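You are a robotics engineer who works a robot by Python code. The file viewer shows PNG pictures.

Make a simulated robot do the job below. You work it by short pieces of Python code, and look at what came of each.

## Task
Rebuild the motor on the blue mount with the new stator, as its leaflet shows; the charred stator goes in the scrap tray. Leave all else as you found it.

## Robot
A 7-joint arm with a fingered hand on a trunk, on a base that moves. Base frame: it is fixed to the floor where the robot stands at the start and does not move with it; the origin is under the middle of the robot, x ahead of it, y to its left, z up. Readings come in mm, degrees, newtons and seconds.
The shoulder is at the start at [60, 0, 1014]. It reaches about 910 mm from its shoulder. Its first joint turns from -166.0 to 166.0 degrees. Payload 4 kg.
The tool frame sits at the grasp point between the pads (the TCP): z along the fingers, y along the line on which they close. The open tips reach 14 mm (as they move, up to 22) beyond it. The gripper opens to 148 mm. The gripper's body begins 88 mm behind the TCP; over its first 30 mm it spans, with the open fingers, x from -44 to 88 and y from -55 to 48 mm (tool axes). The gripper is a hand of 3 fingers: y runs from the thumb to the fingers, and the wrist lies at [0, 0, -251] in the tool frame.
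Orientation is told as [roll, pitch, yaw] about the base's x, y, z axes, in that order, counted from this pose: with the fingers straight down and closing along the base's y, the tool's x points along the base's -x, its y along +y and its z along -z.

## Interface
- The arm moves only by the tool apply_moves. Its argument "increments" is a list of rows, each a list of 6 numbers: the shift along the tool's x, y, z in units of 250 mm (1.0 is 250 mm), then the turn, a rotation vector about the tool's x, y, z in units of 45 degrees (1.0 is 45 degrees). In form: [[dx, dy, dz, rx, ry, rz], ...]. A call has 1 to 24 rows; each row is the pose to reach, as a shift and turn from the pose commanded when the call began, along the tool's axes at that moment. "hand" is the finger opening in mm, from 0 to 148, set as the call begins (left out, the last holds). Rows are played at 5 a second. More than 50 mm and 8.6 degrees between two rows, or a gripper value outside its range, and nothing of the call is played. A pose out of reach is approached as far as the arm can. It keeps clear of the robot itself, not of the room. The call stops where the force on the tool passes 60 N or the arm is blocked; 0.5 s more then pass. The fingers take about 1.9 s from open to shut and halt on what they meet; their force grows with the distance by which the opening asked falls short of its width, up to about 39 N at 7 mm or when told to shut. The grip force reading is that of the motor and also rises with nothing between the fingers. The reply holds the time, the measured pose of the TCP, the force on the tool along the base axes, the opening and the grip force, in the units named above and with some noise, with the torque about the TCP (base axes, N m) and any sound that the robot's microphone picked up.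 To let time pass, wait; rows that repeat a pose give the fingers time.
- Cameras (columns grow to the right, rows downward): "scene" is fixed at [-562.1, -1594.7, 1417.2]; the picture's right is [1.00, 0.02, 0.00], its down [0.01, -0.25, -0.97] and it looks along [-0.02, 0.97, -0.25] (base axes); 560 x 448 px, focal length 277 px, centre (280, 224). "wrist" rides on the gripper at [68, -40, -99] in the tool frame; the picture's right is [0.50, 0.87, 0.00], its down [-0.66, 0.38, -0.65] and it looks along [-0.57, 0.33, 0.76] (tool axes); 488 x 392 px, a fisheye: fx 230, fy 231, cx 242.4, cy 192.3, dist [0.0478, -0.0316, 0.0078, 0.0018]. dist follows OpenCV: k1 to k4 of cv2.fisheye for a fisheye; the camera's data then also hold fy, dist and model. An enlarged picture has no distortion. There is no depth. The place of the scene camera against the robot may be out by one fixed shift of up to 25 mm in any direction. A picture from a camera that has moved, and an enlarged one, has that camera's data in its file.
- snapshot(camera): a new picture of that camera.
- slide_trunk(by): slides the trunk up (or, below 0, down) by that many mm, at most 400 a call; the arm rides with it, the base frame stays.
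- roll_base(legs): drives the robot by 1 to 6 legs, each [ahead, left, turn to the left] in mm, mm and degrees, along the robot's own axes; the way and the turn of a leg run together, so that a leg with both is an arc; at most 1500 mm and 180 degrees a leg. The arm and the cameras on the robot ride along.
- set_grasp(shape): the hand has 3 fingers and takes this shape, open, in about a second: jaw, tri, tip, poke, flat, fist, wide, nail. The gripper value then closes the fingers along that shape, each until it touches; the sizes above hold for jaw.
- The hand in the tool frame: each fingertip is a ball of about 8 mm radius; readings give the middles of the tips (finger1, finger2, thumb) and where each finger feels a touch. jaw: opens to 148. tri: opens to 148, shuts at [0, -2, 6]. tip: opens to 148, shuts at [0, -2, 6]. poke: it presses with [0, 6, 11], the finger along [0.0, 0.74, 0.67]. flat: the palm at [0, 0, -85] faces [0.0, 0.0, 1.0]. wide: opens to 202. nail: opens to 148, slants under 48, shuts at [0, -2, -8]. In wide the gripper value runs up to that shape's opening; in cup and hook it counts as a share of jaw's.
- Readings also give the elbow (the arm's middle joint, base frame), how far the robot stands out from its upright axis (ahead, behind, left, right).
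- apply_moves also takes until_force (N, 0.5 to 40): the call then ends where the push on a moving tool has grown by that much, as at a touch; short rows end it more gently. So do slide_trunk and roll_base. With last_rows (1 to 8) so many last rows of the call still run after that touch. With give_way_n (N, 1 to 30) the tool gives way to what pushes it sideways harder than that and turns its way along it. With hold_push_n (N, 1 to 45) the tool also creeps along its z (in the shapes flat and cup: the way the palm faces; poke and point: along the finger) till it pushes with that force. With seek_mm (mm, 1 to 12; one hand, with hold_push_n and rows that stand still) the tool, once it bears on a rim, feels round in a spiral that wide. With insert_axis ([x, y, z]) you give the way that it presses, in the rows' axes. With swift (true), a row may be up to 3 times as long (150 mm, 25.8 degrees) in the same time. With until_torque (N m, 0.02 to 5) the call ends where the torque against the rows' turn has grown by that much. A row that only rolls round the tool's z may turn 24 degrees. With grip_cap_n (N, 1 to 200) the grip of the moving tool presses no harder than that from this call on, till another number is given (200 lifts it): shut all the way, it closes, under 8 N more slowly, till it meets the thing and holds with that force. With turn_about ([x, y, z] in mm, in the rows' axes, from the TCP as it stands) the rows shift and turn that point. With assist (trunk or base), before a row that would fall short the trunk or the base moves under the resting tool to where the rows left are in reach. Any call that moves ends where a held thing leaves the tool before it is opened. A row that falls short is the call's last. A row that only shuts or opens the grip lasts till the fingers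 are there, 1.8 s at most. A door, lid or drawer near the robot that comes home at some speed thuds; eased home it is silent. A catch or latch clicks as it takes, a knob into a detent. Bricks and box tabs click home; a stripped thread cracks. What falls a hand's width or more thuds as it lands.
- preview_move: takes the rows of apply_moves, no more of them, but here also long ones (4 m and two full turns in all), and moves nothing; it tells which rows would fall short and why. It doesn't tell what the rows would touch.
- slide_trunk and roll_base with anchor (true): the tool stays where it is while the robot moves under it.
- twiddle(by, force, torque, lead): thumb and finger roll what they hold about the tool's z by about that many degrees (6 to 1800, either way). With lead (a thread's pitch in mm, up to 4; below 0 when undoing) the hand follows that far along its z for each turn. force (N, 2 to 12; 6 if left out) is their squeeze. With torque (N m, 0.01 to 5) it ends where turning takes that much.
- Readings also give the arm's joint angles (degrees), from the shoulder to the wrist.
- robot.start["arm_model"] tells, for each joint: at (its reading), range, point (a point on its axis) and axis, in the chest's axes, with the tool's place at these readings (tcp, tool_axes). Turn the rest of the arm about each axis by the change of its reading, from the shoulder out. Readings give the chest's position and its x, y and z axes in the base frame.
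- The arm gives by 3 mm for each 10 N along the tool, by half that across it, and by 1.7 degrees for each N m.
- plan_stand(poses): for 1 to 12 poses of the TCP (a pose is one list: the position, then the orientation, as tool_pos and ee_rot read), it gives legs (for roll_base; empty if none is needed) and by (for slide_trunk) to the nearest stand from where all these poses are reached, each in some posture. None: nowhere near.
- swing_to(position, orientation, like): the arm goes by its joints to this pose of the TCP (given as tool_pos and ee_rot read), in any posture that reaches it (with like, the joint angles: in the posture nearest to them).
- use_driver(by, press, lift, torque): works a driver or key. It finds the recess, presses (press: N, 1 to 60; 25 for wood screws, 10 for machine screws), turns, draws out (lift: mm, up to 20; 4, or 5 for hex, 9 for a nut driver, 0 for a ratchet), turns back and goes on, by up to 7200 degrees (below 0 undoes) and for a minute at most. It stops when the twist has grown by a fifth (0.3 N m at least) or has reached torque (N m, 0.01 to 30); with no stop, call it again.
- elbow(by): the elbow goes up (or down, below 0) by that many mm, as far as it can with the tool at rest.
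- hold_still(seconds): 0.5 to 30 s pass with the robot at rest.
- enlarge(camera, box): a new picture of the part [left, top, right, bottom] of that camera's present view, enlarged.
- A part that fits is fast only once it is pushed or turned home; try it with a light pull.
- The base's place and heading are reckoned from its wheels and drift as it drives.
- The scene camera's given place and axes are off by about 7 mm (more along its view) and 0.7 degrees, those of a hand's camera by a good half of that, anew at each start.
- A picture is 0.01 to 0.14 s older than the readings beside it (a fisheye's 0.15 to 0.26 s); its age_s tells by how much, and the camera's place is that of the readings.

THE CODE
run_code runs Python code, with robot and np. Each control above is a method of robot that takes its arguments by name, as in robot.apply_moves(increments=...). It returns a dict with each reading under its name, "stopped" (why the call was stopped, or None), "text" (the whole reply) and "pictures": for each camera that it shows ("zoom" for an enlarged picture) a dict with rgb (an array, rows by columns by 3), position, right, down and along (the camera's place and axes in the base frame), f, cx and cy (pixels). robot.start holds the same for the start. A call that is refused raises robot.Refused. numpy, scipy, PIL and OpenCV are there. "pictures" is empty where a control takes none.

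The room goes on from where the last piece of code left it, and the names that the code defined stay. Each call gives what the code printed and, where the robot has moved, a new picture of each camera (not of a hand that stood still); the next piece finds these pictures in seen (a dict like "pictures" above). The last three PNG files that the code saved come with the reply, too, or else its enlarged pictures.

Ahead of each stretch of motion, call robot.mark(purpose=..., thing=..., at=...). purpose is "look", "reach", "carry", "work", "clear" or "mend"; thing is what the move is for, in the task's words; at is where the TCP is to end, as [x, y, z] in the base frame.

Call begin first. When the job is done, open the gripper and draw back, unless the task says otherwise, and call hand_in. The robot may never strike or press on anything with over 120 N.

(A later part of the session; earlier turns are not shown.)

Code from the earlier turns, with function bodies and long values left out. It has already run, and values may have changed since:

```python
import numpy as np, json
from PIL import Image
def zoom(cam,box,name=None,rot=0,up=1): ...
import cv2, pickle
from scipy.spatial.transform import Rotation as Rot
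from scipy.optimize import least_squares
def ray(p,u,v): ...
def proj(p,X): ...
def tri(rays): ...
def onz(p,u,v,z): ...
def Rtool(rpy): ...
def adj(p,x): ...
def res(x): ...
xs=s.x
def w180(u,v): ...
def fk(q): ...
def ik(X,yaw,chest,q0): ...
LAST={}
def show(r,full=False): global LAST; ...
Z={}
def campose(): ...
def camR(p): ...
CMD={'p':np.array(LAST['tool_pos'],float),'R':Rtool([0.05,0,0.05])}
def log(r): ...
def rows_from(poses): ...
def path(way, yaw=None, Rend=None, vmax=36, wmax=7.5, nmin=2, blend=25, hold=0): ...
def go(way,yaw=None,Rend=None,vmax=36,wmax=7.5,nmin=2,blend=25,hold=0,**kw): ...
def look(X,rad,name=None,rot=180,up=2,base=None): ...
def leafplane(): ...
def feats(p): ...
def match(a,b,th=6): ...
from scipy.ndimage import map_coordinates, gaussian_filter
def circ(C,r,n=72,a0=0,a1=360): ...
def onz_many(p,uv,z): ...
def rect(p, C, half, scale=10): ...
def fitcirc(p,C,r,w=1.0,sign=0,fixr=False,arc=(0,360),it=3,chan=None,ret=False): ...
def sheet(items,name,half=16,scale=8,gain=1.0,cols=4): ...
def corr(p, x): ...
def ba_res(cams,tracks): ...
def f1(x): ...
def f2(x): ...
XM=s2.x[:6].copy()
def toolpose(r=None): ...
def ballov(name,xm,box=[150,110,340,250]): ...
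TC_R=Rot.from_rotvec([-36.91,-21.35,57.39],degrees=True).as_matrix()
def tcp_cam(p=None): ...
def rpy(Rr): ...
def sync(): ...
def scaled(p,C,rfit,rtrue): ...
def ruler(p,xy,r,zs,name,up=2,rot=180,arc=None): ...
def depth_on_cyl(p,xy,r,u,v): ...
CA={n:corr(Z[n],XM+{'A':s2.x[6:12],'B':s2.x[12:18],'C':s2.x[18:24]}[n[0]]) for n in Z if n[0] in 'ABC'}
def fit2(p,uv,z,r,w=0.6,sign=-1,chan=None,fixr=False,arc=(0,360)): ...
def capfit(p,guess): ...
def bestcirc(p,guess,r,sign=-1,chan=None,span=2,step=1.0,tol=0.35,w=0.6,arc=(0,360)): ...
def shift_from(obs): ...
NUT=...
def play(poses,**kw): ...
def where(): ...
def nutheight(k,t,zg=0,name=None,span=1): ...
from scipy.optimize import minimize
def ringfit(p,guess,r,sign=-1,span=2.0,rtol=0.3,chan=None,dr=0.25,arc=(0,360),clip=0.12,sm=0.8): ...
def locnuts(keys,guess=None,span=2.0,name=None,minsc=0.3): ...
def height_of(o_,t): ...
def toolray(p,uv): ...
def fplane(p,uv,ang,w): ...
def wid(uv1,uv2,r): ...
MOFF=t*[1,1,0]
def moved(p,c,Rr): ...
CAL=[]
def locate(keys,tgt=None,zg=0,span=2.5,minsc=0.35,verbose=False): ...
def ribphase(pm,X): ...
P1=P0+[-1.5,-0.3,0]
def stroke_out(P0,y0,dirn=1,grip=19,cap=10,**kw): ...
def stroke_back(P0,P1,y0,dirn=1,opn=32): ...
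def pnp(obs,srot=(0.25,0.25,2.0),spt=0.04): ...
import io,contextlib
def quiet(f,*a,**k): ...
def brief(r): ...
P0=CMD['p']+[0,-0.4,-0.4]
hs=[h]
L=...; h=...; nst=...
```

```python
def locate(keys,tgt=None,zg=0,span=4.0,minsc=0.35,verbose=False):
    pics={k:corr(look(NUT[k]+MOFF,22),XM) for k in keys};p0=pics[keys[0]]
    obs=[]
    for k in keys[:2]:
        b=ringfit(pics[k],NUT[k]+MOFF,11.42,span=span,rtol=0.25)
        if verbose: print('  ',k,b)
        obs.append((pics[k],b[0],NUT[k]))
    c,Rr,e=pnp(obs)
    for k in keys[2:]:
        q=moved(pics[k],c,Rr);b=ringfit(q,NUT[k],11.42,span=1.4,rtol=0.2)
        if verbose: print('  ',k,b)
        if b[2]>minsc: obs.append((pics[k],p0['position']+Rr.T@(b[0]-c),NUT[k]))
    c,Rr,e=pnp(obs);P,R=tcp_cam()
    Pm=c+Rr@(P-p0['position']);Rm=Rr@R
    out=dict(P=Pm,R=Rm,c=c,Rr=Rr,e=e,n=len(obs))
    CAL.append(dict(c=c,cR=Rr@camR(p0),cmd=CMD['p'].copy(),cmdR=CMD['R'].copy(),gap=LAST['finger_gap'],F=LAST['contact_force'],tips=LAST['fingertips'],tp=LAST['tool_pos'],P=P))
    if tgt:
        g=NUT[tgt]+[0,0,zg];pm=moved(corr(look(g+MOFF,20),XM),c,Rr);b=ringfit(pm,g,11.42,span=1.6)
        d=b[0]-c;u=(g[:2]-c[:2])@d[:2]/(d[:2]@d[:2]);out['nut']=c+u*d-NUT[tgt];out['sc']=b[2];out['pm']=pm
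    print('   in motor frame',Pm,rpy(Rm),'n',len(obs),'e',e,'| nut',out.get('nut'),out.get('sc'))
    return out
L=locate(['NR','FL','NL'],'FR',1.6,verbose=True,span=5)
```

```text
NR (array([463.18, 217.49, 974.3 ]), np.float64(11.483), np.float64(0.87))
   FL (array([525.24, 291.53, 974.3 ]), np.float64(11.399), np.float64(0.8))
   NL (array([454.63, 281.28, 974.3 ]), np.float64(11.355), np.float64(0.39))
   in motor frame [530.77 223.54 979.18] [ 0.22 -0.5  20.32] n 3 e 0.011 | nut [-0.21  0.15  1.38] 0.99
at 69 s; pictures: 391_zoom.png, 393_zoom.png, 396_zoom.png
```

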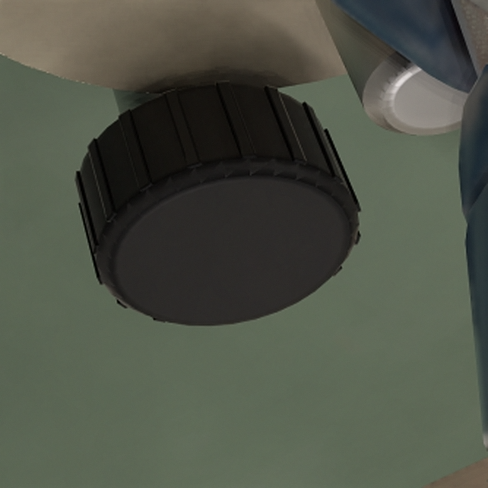

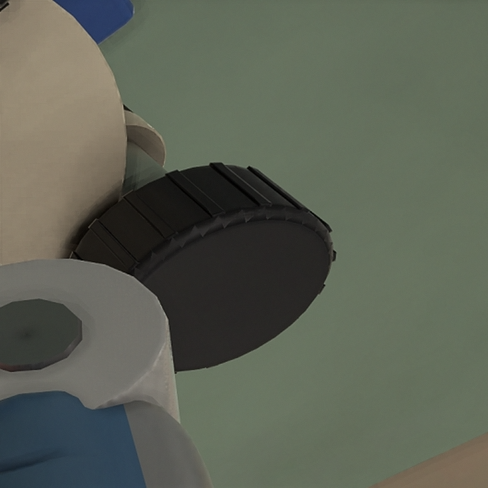

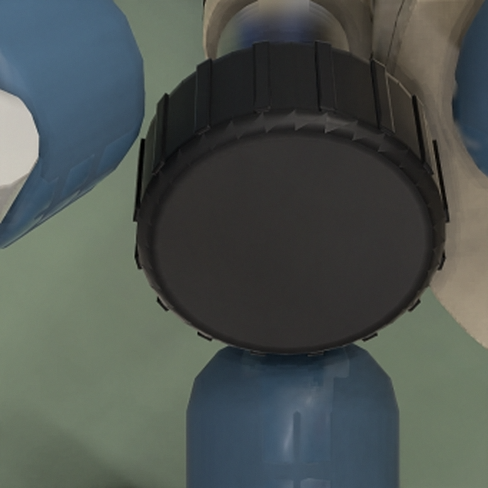

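```python
def nutrise(zg=0,name=None,pm=None,guess=None,verbose=True):
    P,R=tcp_cam();g=np.r_[P[:2],975+zg] if guess is None else np.array(guess,float)
    if pm is None: pm=corr(look(g-[0,0,14],30,name),XM)
    b=ringfit(pm,g,11.42,span=4,rtol=0.4);b=ringfit(pm,b[0],b[1],span=0.2,rtol=0.1)
    X=scaled(pm,b[0],b[1],11.42)
    im=gaussian_filter(np.log(pm['rgb'].astype(float).mean(2)+4),0.8)
    ca=np.arctan2(*(pm['position']-X)[1::-1]);a=ca+np.radians(np.linspace(-35,35,29))
    dz=np.arange(33,52,0.05)
    Q=X+np.stack([8.3*np.cos(a)[None,:]+0*dz[:,None],8.3*np.sin(a)[None,:]+0*dz[:,None],-dz[:,None]+0*a[None,:]],-1)
    uv=proj(pm,Q)-0.5;pr=map_coordinates(im,[uv[...,1],uv[...,0]],order=1).mean(1);gr=-np.gradient(pr)
    h_=dz[gr.argmax()]
    if verbose: print('   top-to-lug %.2f'%h_,'nut-tcp',X-P,'r',b[1],b[2])
    return h_,X-P,b[2]
print(nutrise(1.5))
print('untouched nut for reference',nutrise(pm=CA['B_motor'],guess=NUT['NR']),nutrise(pm=CA['B_motor'],guess=NUT['NL']),nutrise(pm=CA['A_motor'],guess=NUT['NR']))
hs=[]
for i in range(5):
    r=quiet(stroke_out,CMD['p'].copy(),17);a=brief(r)
    r=quiet(stroke_back,CMD['p'].copy(),CMD['p']+[0,0,0.1],17);nst+=1
    h,dd,sc=nutrise(1.5+0.2*i,verbose=False);hs.append(h)
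    print(nst,a,'|',brief(r),'| h %.2f'%h,dd,sc)
    if len(hs)>2 and hs[-1]-hs[-3]<0.15: break
_=look(NUT['FR']-[0,0,20],30,'a.png')
```

```text
top-to-lug 38.45 nut-tcp [ 1.99  1.33 -4.82] r 11.31 0.99
(np.float64(38.44999999999969), array([ 1.99,  1.33, -4.82]), np.float64(0.99))
   top-to-lug 37.05 nut-tcp [-62.75  -7.55 -10.23] r 11.204 0.86
   top-to-lug 36.50 nut-tcp [-73.92  59.91  -7.74] r 11.331 0.99
   top-to-lug 36.70 nut-tcp [-61.59  -4.04 -11.66] r 11.199 0.88
untouched nut for reference (np.float64(37.04999999999977), array([-62.75,  -7.55, -10.23]), np.float64(0.86)) (np.float64(36.4999999999998), array([-73.92,  59.91,  -7.74]), np.float64(0.99)) (np.float64(36.69999999999979), array([-61.59,  -4.04, -11.66]), np.float64(0.88))
7 F[-1.1, -2.3, -1.0] M-0.01 gap 24.6 g 10.2 z 980.1   | F[-0.6, -0.2, 0.4] M-0.02 gap 32.6 g 0.1 z 980.8   | h 38.40 [ 2.54  0.77 -5.12] 0.99
8 F[-2.1, -2.0, 0.5] M-0.03 gap 23.4 g 10.4 z 980.6   | F[0.7, 0.0, 0.2] M0.01 gap 32.4 g 0.0 z 979.5   | h 38.60 [ 2.12  0.57 -4.71] 0.99
9 F[-0.8, -1.1, 0.5] M-0.02 gap 24.9 g 8.3 z 979.3   | F[0.9, -0.1, 0.0] M-0.02 gap 31.6 g 0.0 z 979.6   | h 38.90 [ 2.2   1.16 -4.64] 0.99
10 F[-0.9, -3.3, 0.0] M-0.06 gap 23.4 g 9.7 z 980.4   | F[0.3, -0.4, 0.0] M0.04 gap 32.3 g 0.0 z 981.1   | h 39.20 [ 2.2   1.44 -4.93] 0.99
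11 F[-0.2, -0.5, 0.3] M-0.05 gap 24.9 g 6.7 z 981.4   | F[0.1, 0.9, 0.6] M-0.02 gap 32.5 g 0.0 z 979.9   | h 39.75 [ 2.51  1.65 -5.28] 0.99
at 89 s; pictures: scene, wrist, a.png
```

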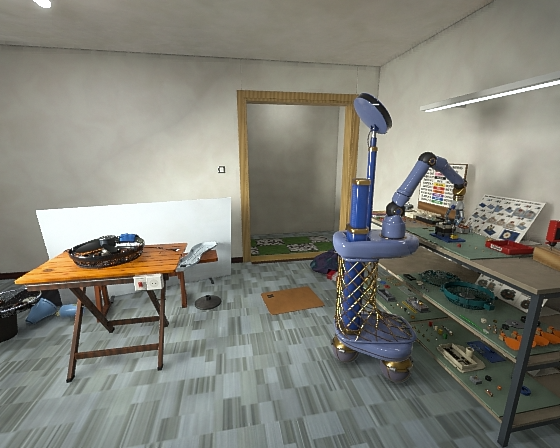

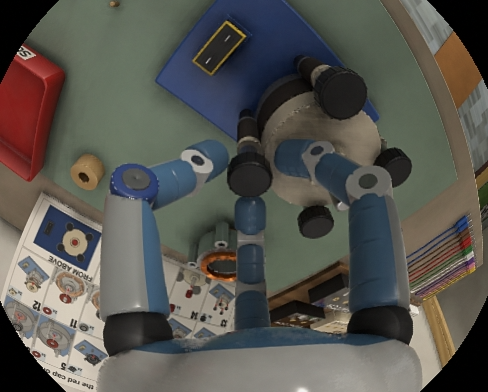

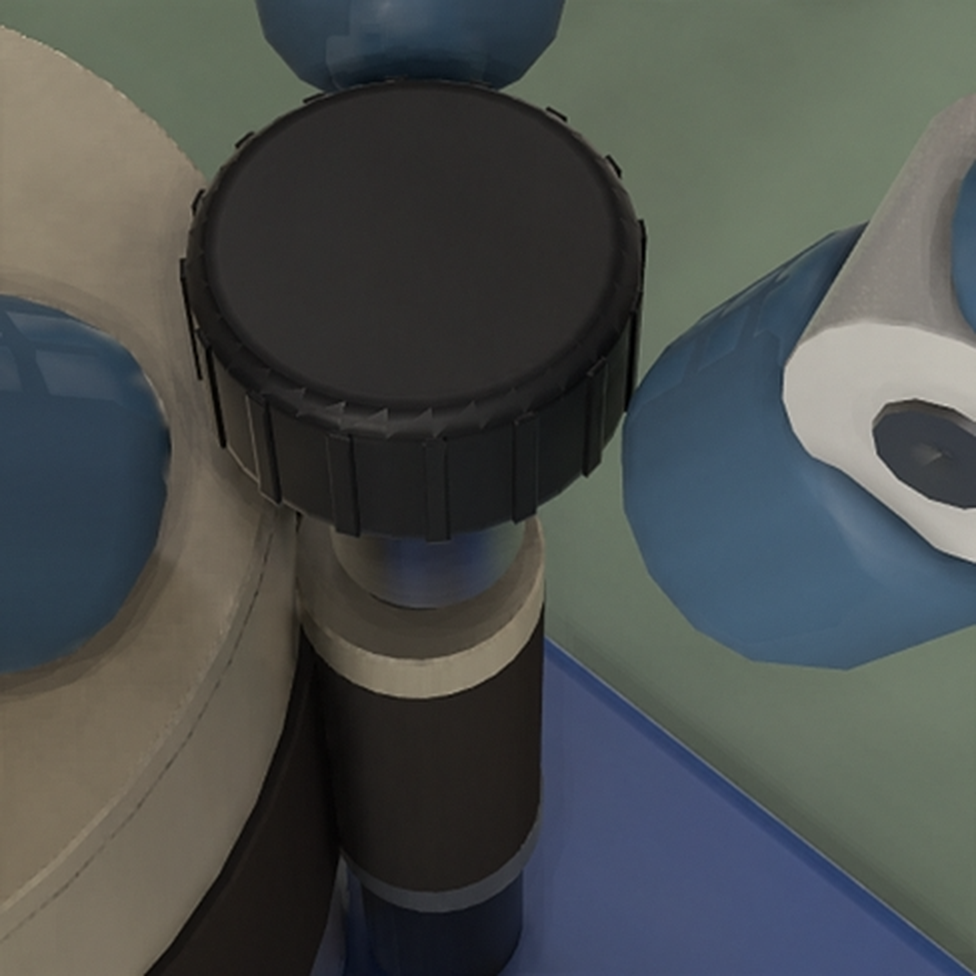

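```python
def stroke_pull(P0,y0,pull=2.0,grip=19,cap=10):
    return play([(P0,Rtool([0,0,y0+y])) for y in (0,20,44,68)]+[(P0+[0,0,pull],Rtool([0,0,y0+76]))],hand=grip,grip_cap_n=cap)
def back_from(P1,y0,opn=32,dirn=1):
    Pc=CMD['p'].copy()
    return play([(Pc,Rtool([0,0,y0+dirn*y])) for y in (76,56,32,8)]+[(P1,Rtool([0,0,y0]))],hand=opn)
P0=CMD['p'].copy();free=False
for i in range(8):
    r=quiet(stroke_pull,P0,17,2.5);nst+=1;a=brief(r)
    h1,dd1,sc1=nutrise(3+0.2*i,verbose=False)
    if r['contact_force'][2]>-1.5:
        print(nst,a,'h',h1,dd1,sc1,'no pull felt');break
    P0=P0+[0,0,0.21]
    r=quiet(back_from,P0,17)
    h,dd,sc=nutrise(3+0.2*i,verbose=False)
    print(nst,a,'h1 %.2f'%h1,dd1,'| h %.2f'%h,dd,sc)
_=look(NUT['FR']-[0,0,15],30,'a.png')
```

```text
12 F[-1.0, -0.7, -5.6] M-0.01 gap 25.3 g 10.2 z 981.9   h1 37.60 [-0.76  1.98 -3.75] | h 40.20 [ 2.11  1.03 -4.85] 0.99
13 F[-0.9, -0.5, -5.3] M-0.02 gap 26.1 g 10.5 z 980.6   h1 37.85 [-0.95  1.71 -3.64] | h 40.05 [ 1.93  1.64 -6.25] 0.99
14 F[0.8, -1.7, -4.2] M-0.03 gap 23.8 g 9.7 z 982.4   h1 37.80 [-1.12  1.6  -4.6 ] | h 40.25 [ 2.41  1.54 -4.19] 0.99
15 F[1.2, -1.7, -4.2] M-0.01 gap 24.0 g 9.8 z 981.0   h1 38.40 [-1.5   1.85 -3.67] | h 40.40 [ 2.39  1.38 -4.52] 0.99
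16 F[-0.9, -2.2, -3.4] M-0.05 gap 23.8 g 9.7 z 981.1   h1 38.35 [-1.12  1.72 -3.75] | h 40.40 [ 1.72  1.29 -4.69] 0.99
17 F[-1.3, -0.8, -4.9] M-0.03 gap 24.1 g 10.4 z 981.5   h1 38.65 [-1.08  1.44 -3.62] | h 41.15 [ 2.41  1.58 -5.05] 0.99
18 F[-1.7, -3.0, -5.3] M0.0 gap 25.0 g 9.2 z 982.0   h1 38.65 [-0.59  1.85 -3.28] | h 41.00 [ 2.03  1.69 -4.61] 0.99
19 F[0.1, 0.1, -0.9] M-0.05 gap 25.1 g 9.8 z 983.8   h 42.69999999999945 [-1.46  1.69 -2.76] 0.88 no pull felt
at 124 s; pictures: scene, wrist, a.png
```

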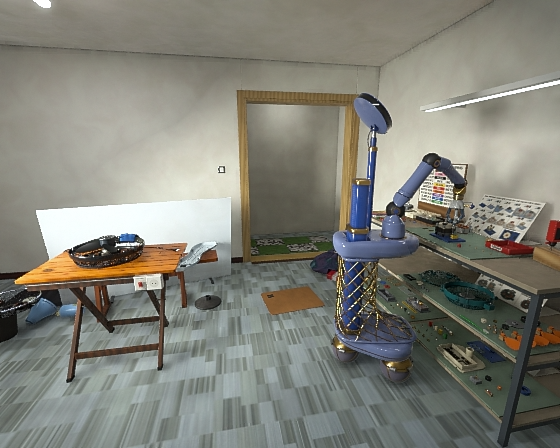

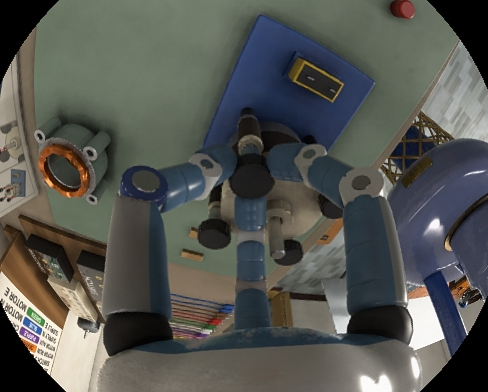

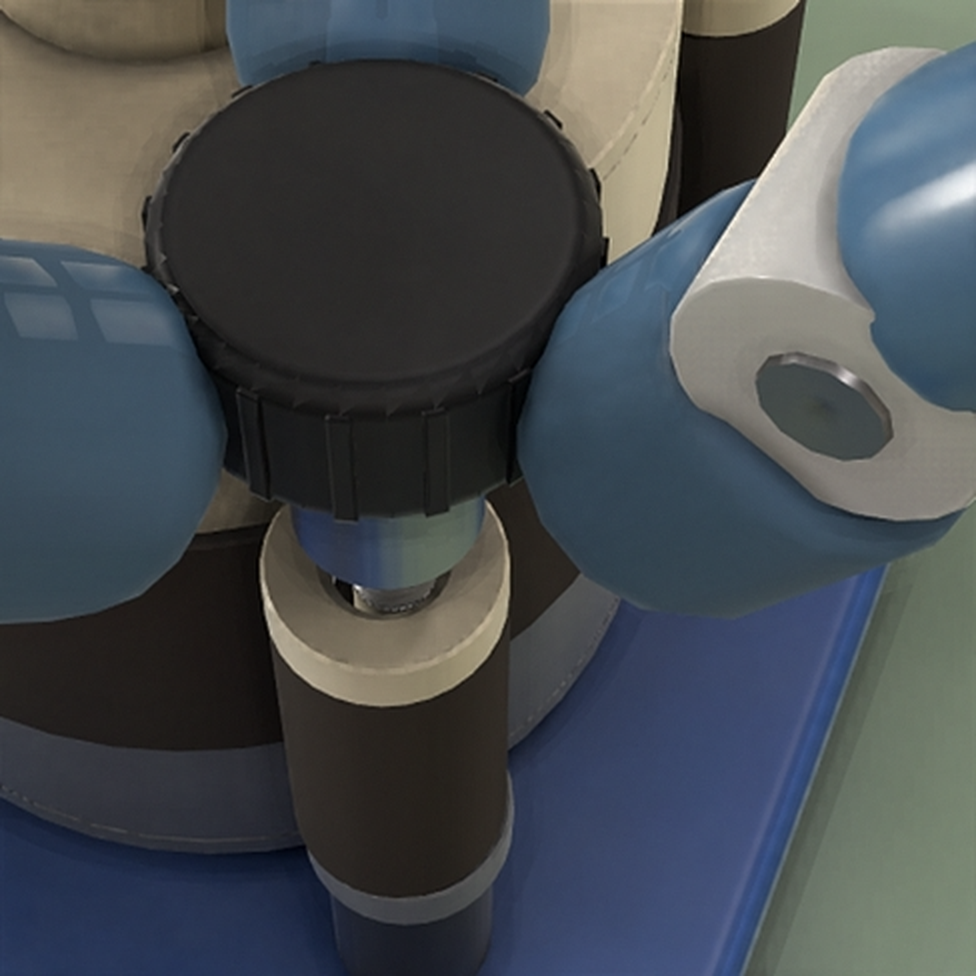

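```python
B=1.8*np.array([-0.87,0.5,0]);XM[:3]+=TC_R.T@(-B);RN=11.35
robot.mark(purpose='carry',thing='nut (far right)',at=[546,62,905])
P0=CMD['p'].copy()
r=play([(P0+[0,0,z],CMD['R']) for z in (2,6,12,18,23,25)],until_force=5);where()
Z['O_nut']=corr(look([*P0[:2],965],42,'a.png'),XM)
p=zoom('scene',[444,210,464,230],'b.png',0,2)
```

```text
clock: 125.5 | tool_pos: [531.0, 223.8, 1009.9] | ee_rot: [0.1, -0.4, 93.2] | contact_force: [-0.8, 0.0, -0.1] | moment: [-0.01, -0.04, 0.01] | finger_gap: 25.1 | gripper_force: 10.2 | touch: [[10.8, 5.9, 5.5], [-10.8, 7.3, 4.2], [1.4, -12.9, 5.4]]
   tcp(cam) [ 530.23  221.07 1010.9 ] [ 0.27 -0.35 93.2 ] cmd [ 529.92  223.45 1010.77] [ 0.  0. 93.] tips [[16.6, 9.8, 4.7], [-15.6, 8.6, 4.3], [0.1, -17.5, 4.4]]
at 126 s; pictures: scene, wrist, a.png, b.png
```

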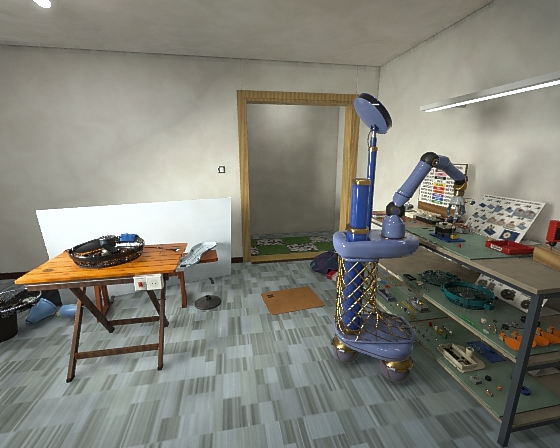

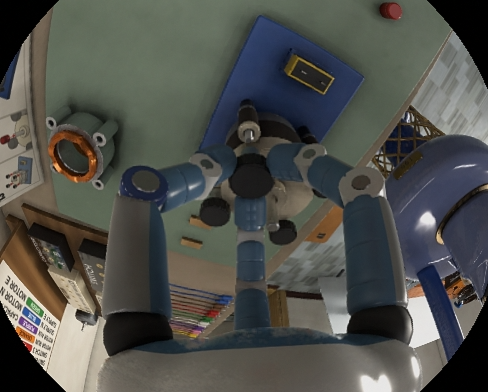

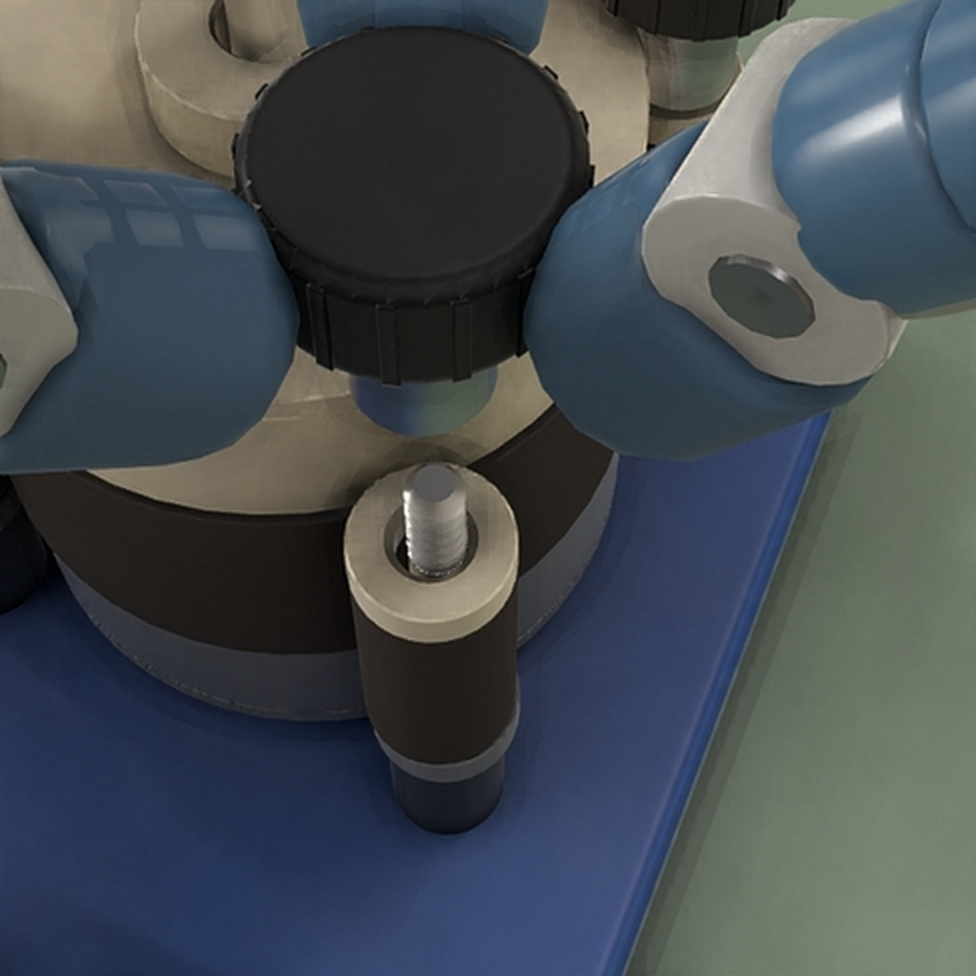

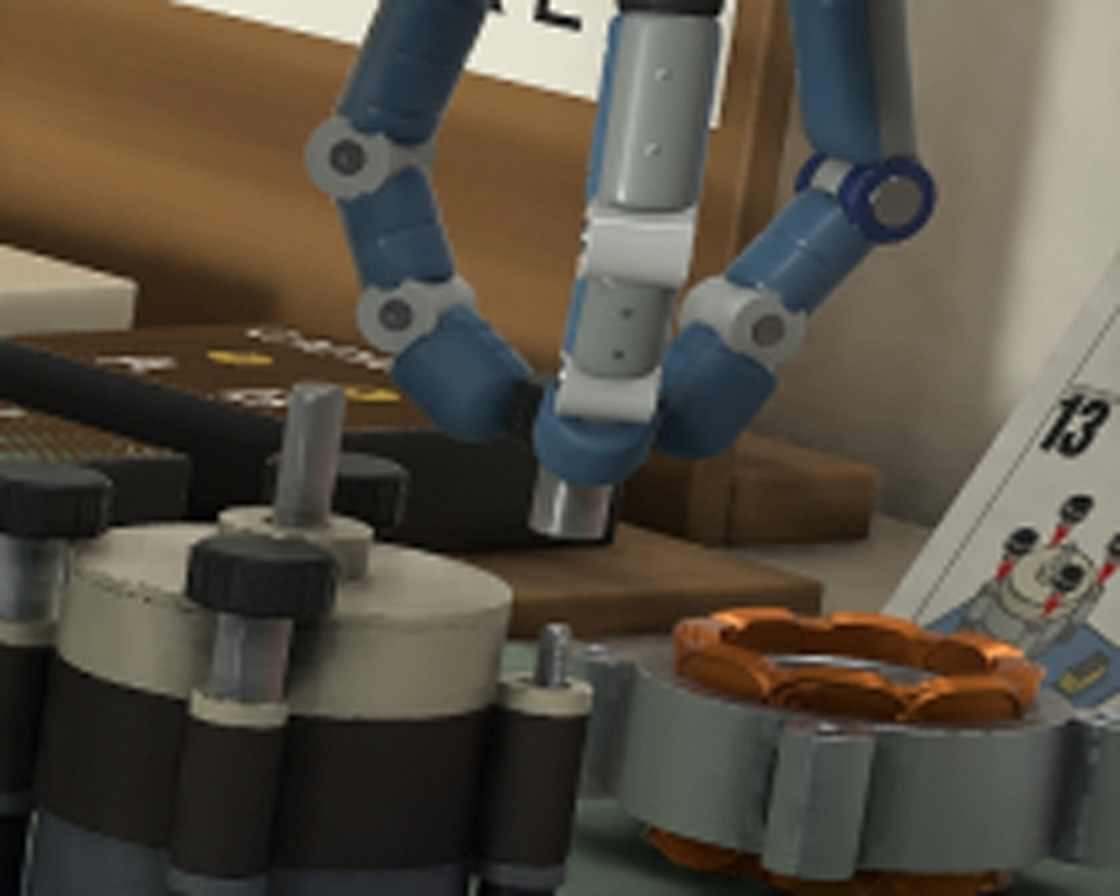

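```python
def colorring(p,guess,r,arc,span=2.0,dr=0.2,clip=14,rfree=0.0,sm=0.7):
    im=gaussian_filter(p['rgb'].astype(float),(sm,sm,0))
    a=np.radians(np.linspace(arc[0],arc[1],60));U=np.stack([np.cos(a),np.sin(a),0*a],1);z=guess[2]
    def S(X):
        uv=proj(p,X)-0.5;return np.stack([map_coordinates(im[...,c],[uv[...,1],uv[...,0]],order=1,mode='nearest') for c in range(3)],-1)
    def score(x):
        x=np.atleast_2d(x);C=np.c_[x[:,:2],np.full(len(x),z)][:,None,:];rr=x[:,2][:,None,None]
        return np.tanh(np.linalg.norm(S(C+(rr+dr)*U)-S(C+(rr-dr)*U),axis=-1)/clip).mean(1)
    g=np.arange(-span,span+1e-6,0.15)
    G=np.array([[guess[0]+i,guess[1]+j,r+k] for i in g for j in g for k in ((-rfree,0,rfree) if rfree else (0,))])
    x0=G[score(G).argmax()]
    if rfree: o=minimize(lambda x:-score(x)[0],x0,method='Nelder-Mead',options=dict(xatol=0.005,fatol=1e-5,initial_simplex=x0+np.r_[np.zeros((1,3)),np.eye(3)*0.08]));x=o.x
    else: o=minimize(lambda x:-score(np.r_[x,r])[0],x0[:2],method='Nelder-Mead',options=dict(xatol=0.005,fatol=1e-5,initial_simplex=x0[:2]+np.r_[np.zeros((1,2)),np.eye(2)*0.08]));x=np.r_[o.x,r]
    return np.array([x[0],x[1],z]),round(x[2],3),round(-o.fun,2)
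def camaz(p,X): return np.degrees(np.arctan2(*(p['position']-np.array(X))[1::-1]))
def nut_in_hand(name=None,Ln=31.0,rb=6.3,rfree=0.0):
    P,R=tcp_cam();pm=corr(look(P-[0,0,18],27),XM)
    b=ringfit(pm,P-[0,0,3.5],RN,span=3,rtol=0.4);top=scaled(pm,b[0],b[1],RN)
    g=top+R[:,2]*Ln;az=camaz(pm,g)
    c=colorring(pm,g,rb,(az-85,az+85),span=2.0,rfree=rfree)
    print('   nut top in tool',R.T@(top-P),b[2],'bottom in tool',R.T@(c[0]-P),c[1],c[2])
    if name: sheet([('top',pm,top,RN),('bottom',pm,c[0],c[1])],name,half=14,scale=14,gain=1.5)
    return top,c[0],pm
top,bot,pm=nut_in_hand('a.png',rfree=0.2)
pO=corr(look([*P0[:2],948],16),XM)
g=np.r_[top[:2],943.5+1];c=colorring(pO,g,8.3,(0,360),span=2.5,rfree=0.3);print('lug top',c,scaled(pO,c[0],c[1],8.3))
sheet([('lug',pO,c[0],[c[1],4.3])]+[('stud',pO,c[0]+[0,0,z],[1.9,2.6]) for z in (11,12,13)],'b.png',half=10,scale=12)
PEG=[np.array([546.0,63.6,877.0])+i*50*np.array([np.sin(np.radians(8.9)),-np.cos(np.radians(8.9)),0]) for i in range(4)]
r=go([[540,130,1000],[*PEG[0][:2],975],[*PEG[0][:2],929]],yaw=-10,blend=[50,30],hold=1);where()
look(PEG[0]+[0,0,15],42,'c.png')
```

```text
nut top in tool [ 0.42 -0.09  1.83] 0.87 bottom in tool [ 0.15  0.24 32.83] 6.346 0.95
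lug top (array([529.06, 221.77, 944.5 ]), np.float64(8.608), np.float64(0.99)) [530.85 219.44 950.36]
clock: 129.0 | tool_pos: [547.5, 65.0, 927.0] | ee_rot: [0.1, -0.1, -9.9] | contact_force: [0.1, 0.3, -0.4] | moment: [-0.04, 0.0, -0.02] | finger_gap: 24.2 | gripper_force: 10.2 | touch: [[11.7, 6.2, 4.9], [-11.1, 6.4, 5.0], [-0.3, -11.8, 5.1]]
   tcp(cam) [548.06  64.31 927.91] [ 0.15 -0.09 -9.8 ] cmd [546.   63.6 929. ] [  0.   0. -10.] tips [[16.6, 9.8, 4.7], [-15.5, 9.3, 5.4], [0.1, -17.5, 4.4]]
at 129 s; pictures: scene, wrist, a.png, b.png, c.png
```

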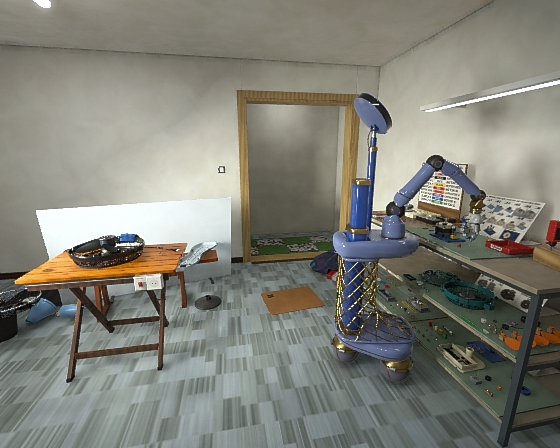

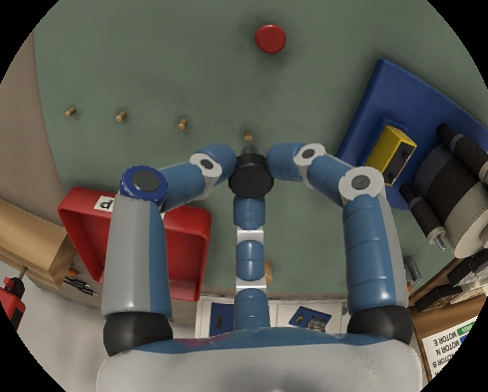

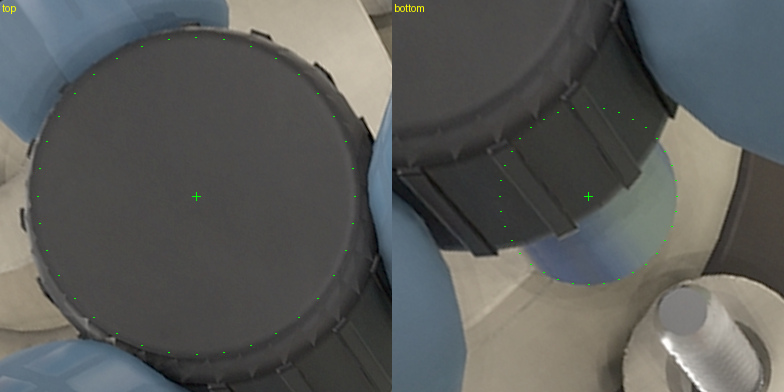

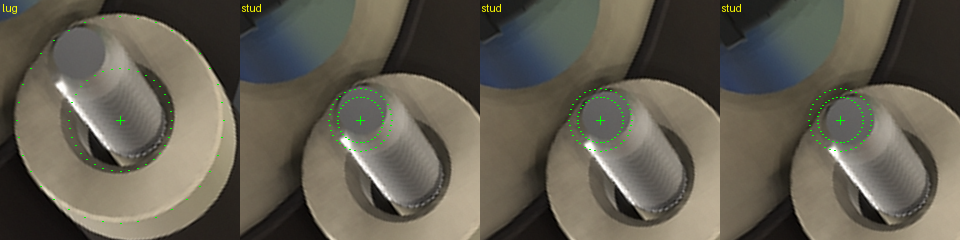

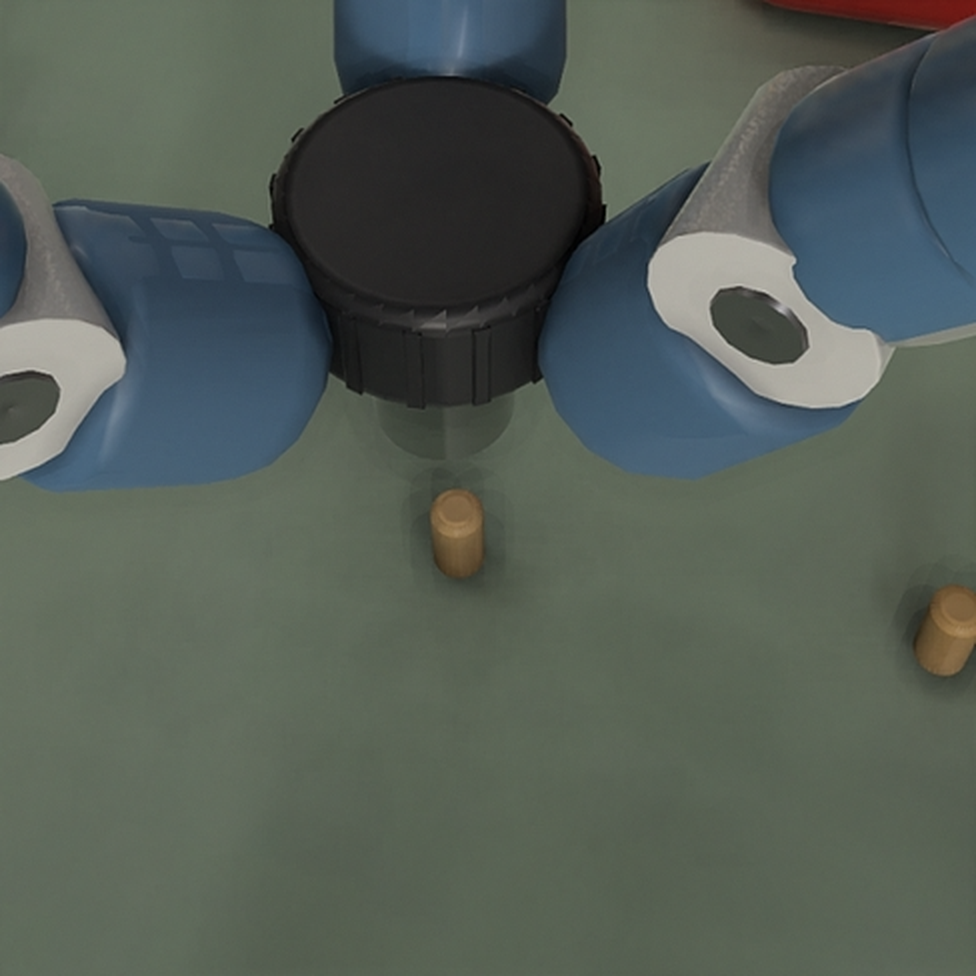

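```python
def pegobs(i,off=np.zeros(3)):
    g=PEG[i]-[0,0,5]+off;pm=corr(look(g,16),XM);im=gaussian_filter(pm['rgb'].astype(float),(1,1,0))
    m=((im[...,0]-im[...,1])/(im[...,0]+im[...,1]+8)>0.025)&(im[...,1]>im[...,2]*1.1)
    n,lab,stt,cen=cv2.connectedComponentsWithStats(m.astype(np.uint8));uv0=proj(pm,g)
    c=[j for j in range(1,n) if stt[j,4]>800]
    if not c: return None
    j=min(c,key=lambda j:np.linalg.norm(cen[j]-uv0));C=onz(pm,*(cen[j]+0.5),g[2])
    # area against the model's outline
    pts=np.concatenate([circ([*C[:2],g[2]-5],2.4),circ([*C[:2],g[2]+4.2],2.4),circ([*C[:2],g[2]+5],1.7)])
    hull=cv2.convexHull(proj(pm,pts).astype(np.float32));M=cv2.moments(hull)
    C=C+(C-onz(pm,M['m10']/M['m00'],M['m01']/M['m00'],g[2]))
    return pm,C,PEG[i]-[0,0,5],stt[j,4]/M['m00']
def pegfix(idx):
    obs=[]
    for i in idx:
        o=pegobs(i)
        if o is not None:
            print('   peg',i,o[1],round(o[3],2))
            if 0.8<o[3]<1.25: obs.append(o[:3])
    return obs
obs=pegfix(range(4));t,e=shift_from(obs);print(t,e)
c,Rr,e=pnp(obs,srot=(0.15,0.15,0.3),spt=0.1);print(c-obs[0][0]['position'],Rot.from_matrix(Rr).as_rotvec(degrees=True),e)
top,bot,pm=nut_in_hand('a.png')
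P,R=tcp_cam();bot0=P+R@[0.15,0.24,32.83]
print('bottom',bot,bot0,'peg',PEG[0]+t,'bottom in peg frame',c+Rr@(bot0-pm['position']))
```

```text
peg 0 [546.35  63.22 872.  ] 1.16
   peg 1 [553.1  14.6 872. ] 1.16
   peg 2 [559.89 -33.88 872.  ] 1.15
   peg 3 [566.6  -82.36 872.  ] 1.13
[ 0.4   0.01 -2.82] [1.14, 0.37, 0.36, 1.16]
[-1.2  -1.03  2.95] [-0.11 -0.02  0.89] 0.02
   nut top in tool [-0.96  0.63  3.87] 0.98 bottom in tool [-0.31  0.48 34.87] 6.3 0.64
bottom [548.51  64.81 893.05] [548.02  64.65 895.08] peg [546.4   63.61 874.18] bottom in peg frame [546.34  64.49 897.99]
at 129 s; pictures: a.png
```

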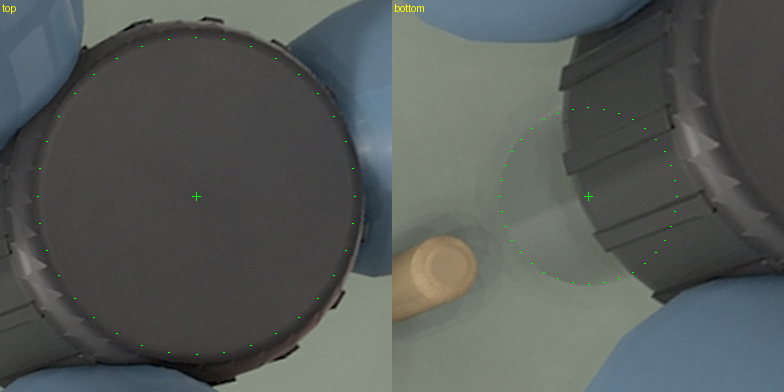

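```python
SC0=adj(robot.snapshot(camera='scene')['pictures']['scene'],xs)
def slook(X,rad,name=None,up=2,n=1):
    uv=proj(SC0,np.array(X,float));h=max(rad/6.2,4)
    box=[int(round(uv[0]-h*1.25)),int(round(uv[1]-h)),0,0];k=int(round(h/2));box[2]=box[0]+5*k;box[3]=box[1]+4*k
    ps_=[zoom('scene',box) for _ in range(n)];p=adj(ps_[0],xs);p['rgb']=np.mean([q['rgb'] for q in ps_],0).astype(np.uint8)
    if name: Image.fromarray(p['rgb']).resize((560*up,448*up),Image.LANCZOS).save(name)
    return p
sp=slook(PEG[0]+[0,0,15],45,'a.png',n=4);print(sp['f'],proj(sp,PEG[0])*2,proj(sp,bot)*2,proj(sp,PEG[0]-[0,0,10])*2)
```

```text
4437.8 [527.67 490.38] [550.5  407.88] [519.4  540.41]
at 129 s; pictures: a.png
```

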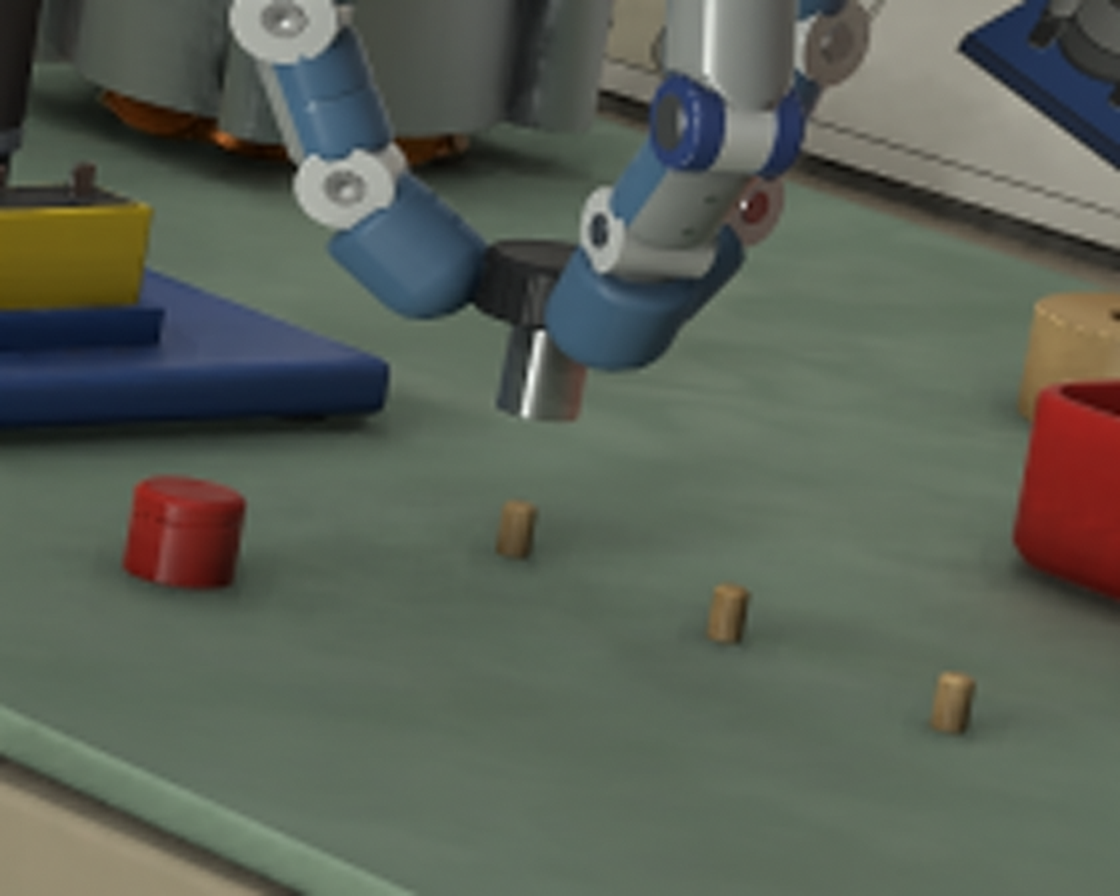

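```python
P0=CMD['p']+[-0.9,-1.0,0];zs=CMD['p'][2]
r=play([(P0-[0,0,z],CMD['R']) for z in (4,9,14,17,19.5,22,24.5,27,29,31,33)],until_force=3);where()
print('went down',zs-CMD['p'][2])
sp=slook(PEG[0]+[0,0,15],45,'a.png')
```

```text
clock: 131.6 | tool_pos: [546.4, 64.2, 900.1] | ee_rot: [0.1, -0.1, -9.7] | contact_force: [-1.0, -0.1, 1.5] | moment: [-0.02, -0.01, 0.02] | finger_gap: 24.3 | gripper_force: 10.1 | touch: [[12.4, 5.6, 5.3], [-10.8, 5.5, 4.9], [0.8, -13.3, 5.3]] | stopped in row 11: the force on the tool changed by as much as was asked; the commanded pose now lies on the row's line, as far along as the tool got
   tcp(cam) [545.86  62.84 900.85] [ 0.13 -0.14 -9.66] cmd [545.1   62.6  900.48] [  0.   0. -10.] tips [[16.2, 7.7, 4.8], [-15.5, 9.3, 5.4], [0.1, -17.5, 4.4]]
went down 28.524164346067664
at 132 s; pictures: scene, wrist, a.png
```

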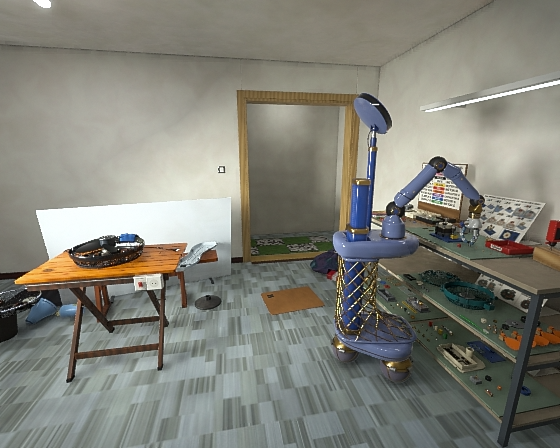

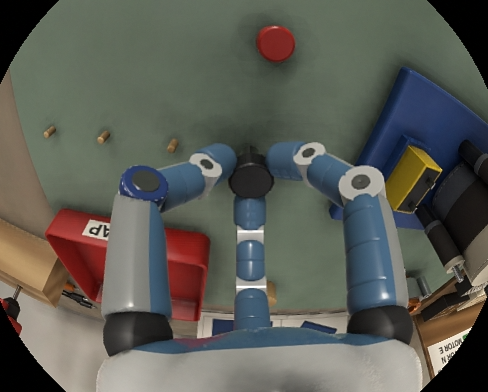

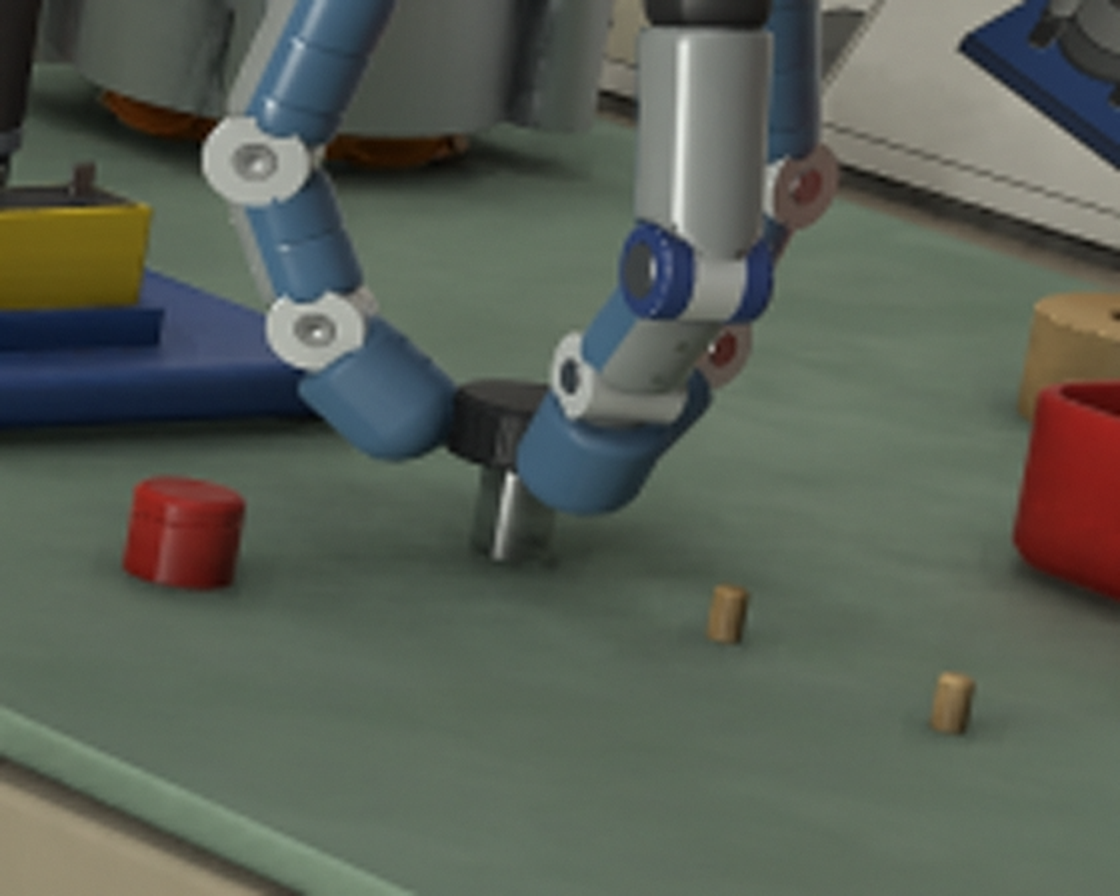

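```python
def play(poses,**kw):
    start=(CMD['p'].copy(),CMD['R'].copy())
    Pm0=(np.array(LAST['tool_pos'])+tcp_cam()[0])/2
    r=robot.apply_moves(increments=rows_from(poses),**kw)
    CMD['p']=np.array(poses[-1][0],float);CMD['R']=poses[-1][1]
    if r['stopped']:
        Pm=(np.array(r['tool_pos'])+tcp_cam(r['pictures'].get('wrist'))[0])/2+0.6*np.clip(start[0]-Pm0,-2,2)
        best=None;seq=[start]+list(poses)
        for (a,Ra),(b,Rb) in zip(seq[:-1],seq[1:]):
            a=np.array(a,float);b=np.array(b,float);L=(b-a)@(b-a)
            u=np.clip((Pm-a)@(b-a)/L,0,1) if L>1e-9 else 0
            X=a+u*(b-a);dd=np.linalg.norm(X-Pm)
            if best is None or dd<best[0]: best=(dd,X,Ra@Rot.from_rotvec(u*Rot.from_matrix(Ra.T@Rb).as_rotvec()).as_matrix())
        CMD['p'],CMD['R']=best[1],best[2]
        Rm=Rtool(r['ee_rot'])
        if abs(rpy(poses[-1][1])[2]-rpy(start[1])[2])>3:
            CMD['R']=Rtool([*rpy(poses[-1][1])[:2],r['ee_rot'][2]])
    show(r);log(r)
    return r
CMD['p'][2]+=1.0
PEGCMD=[CMD['p'].copy()]
robot.mark(purpose='clear',thing='nut (far right)',at=[545,63,930])
r=play([(CMD['p'],CMD['R'])],hand=36)
robot.mark(purpose='reach',thing='nut (near right)',at=[464,213,980])
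MOFF=np.array([-1.0,-0.7,0])
T=(NUT['NR']+MOFF)[:2]
r=go([[*CMD['p'][:2],965],[490,160,1020],[*T,1020],[*T,1000]],yaw=-73,blend=[40,40,14],hold=1);where()
L=locate(['NR','FL','NL'],verbose=True)
look([546,63,885],35,'a.png');
```

```text
clock: 133.1 | tool_pos: [546.4, 64.2, 899.7] | ee_rot: [0.1, -0.1, -9.7] | contact_force: [-0.1, -0.1, -0.9] | mean force: [0.11, -0.17, 0.76] | moment: [-0.02, 0.0, 0.03] | finger_gap: 35.0 | gripper_force: 0.0
clock: 135.9 | tool_pos: [463.7, 213.9, 998.4] | ee_rot: [-0.1, 0.1, -72.7] | contact_force: [0.1, -0.3, 0.5] | moment: [0.0, -0.01, 0.0] | finger_gap: 35.7 | gripper_force: 0.0
   tcp(cam) [464.81 214.44 999.5 ] [  0.04   0.02 -72.63] cmd [ 464.1   213.25 1000.  ] [  0.   0. -73.] tips [[23.2, 13.3, 6.2], [-22.1, 13.3, 5.6], [0.2, -24.9, 6.3]]
   NR (array([465.34, 213.64, 974.3 ]), np.float64(11.466), np.float64(0.99))
   FL (array([522.7, 291.8, 974.3]), np.float64(11.474), np.float64(0.79))
   NL (array([455.  , 281.12, 974.3 ]), np.float64(11.258), np.float64(1.0))
   in motor frame [464.91 214.51 998.62] [  0.15  -0.31 -72.77] n 3 e 0.014 | nut None None
at 136 s; pictures: scene, wrist, a.png
```

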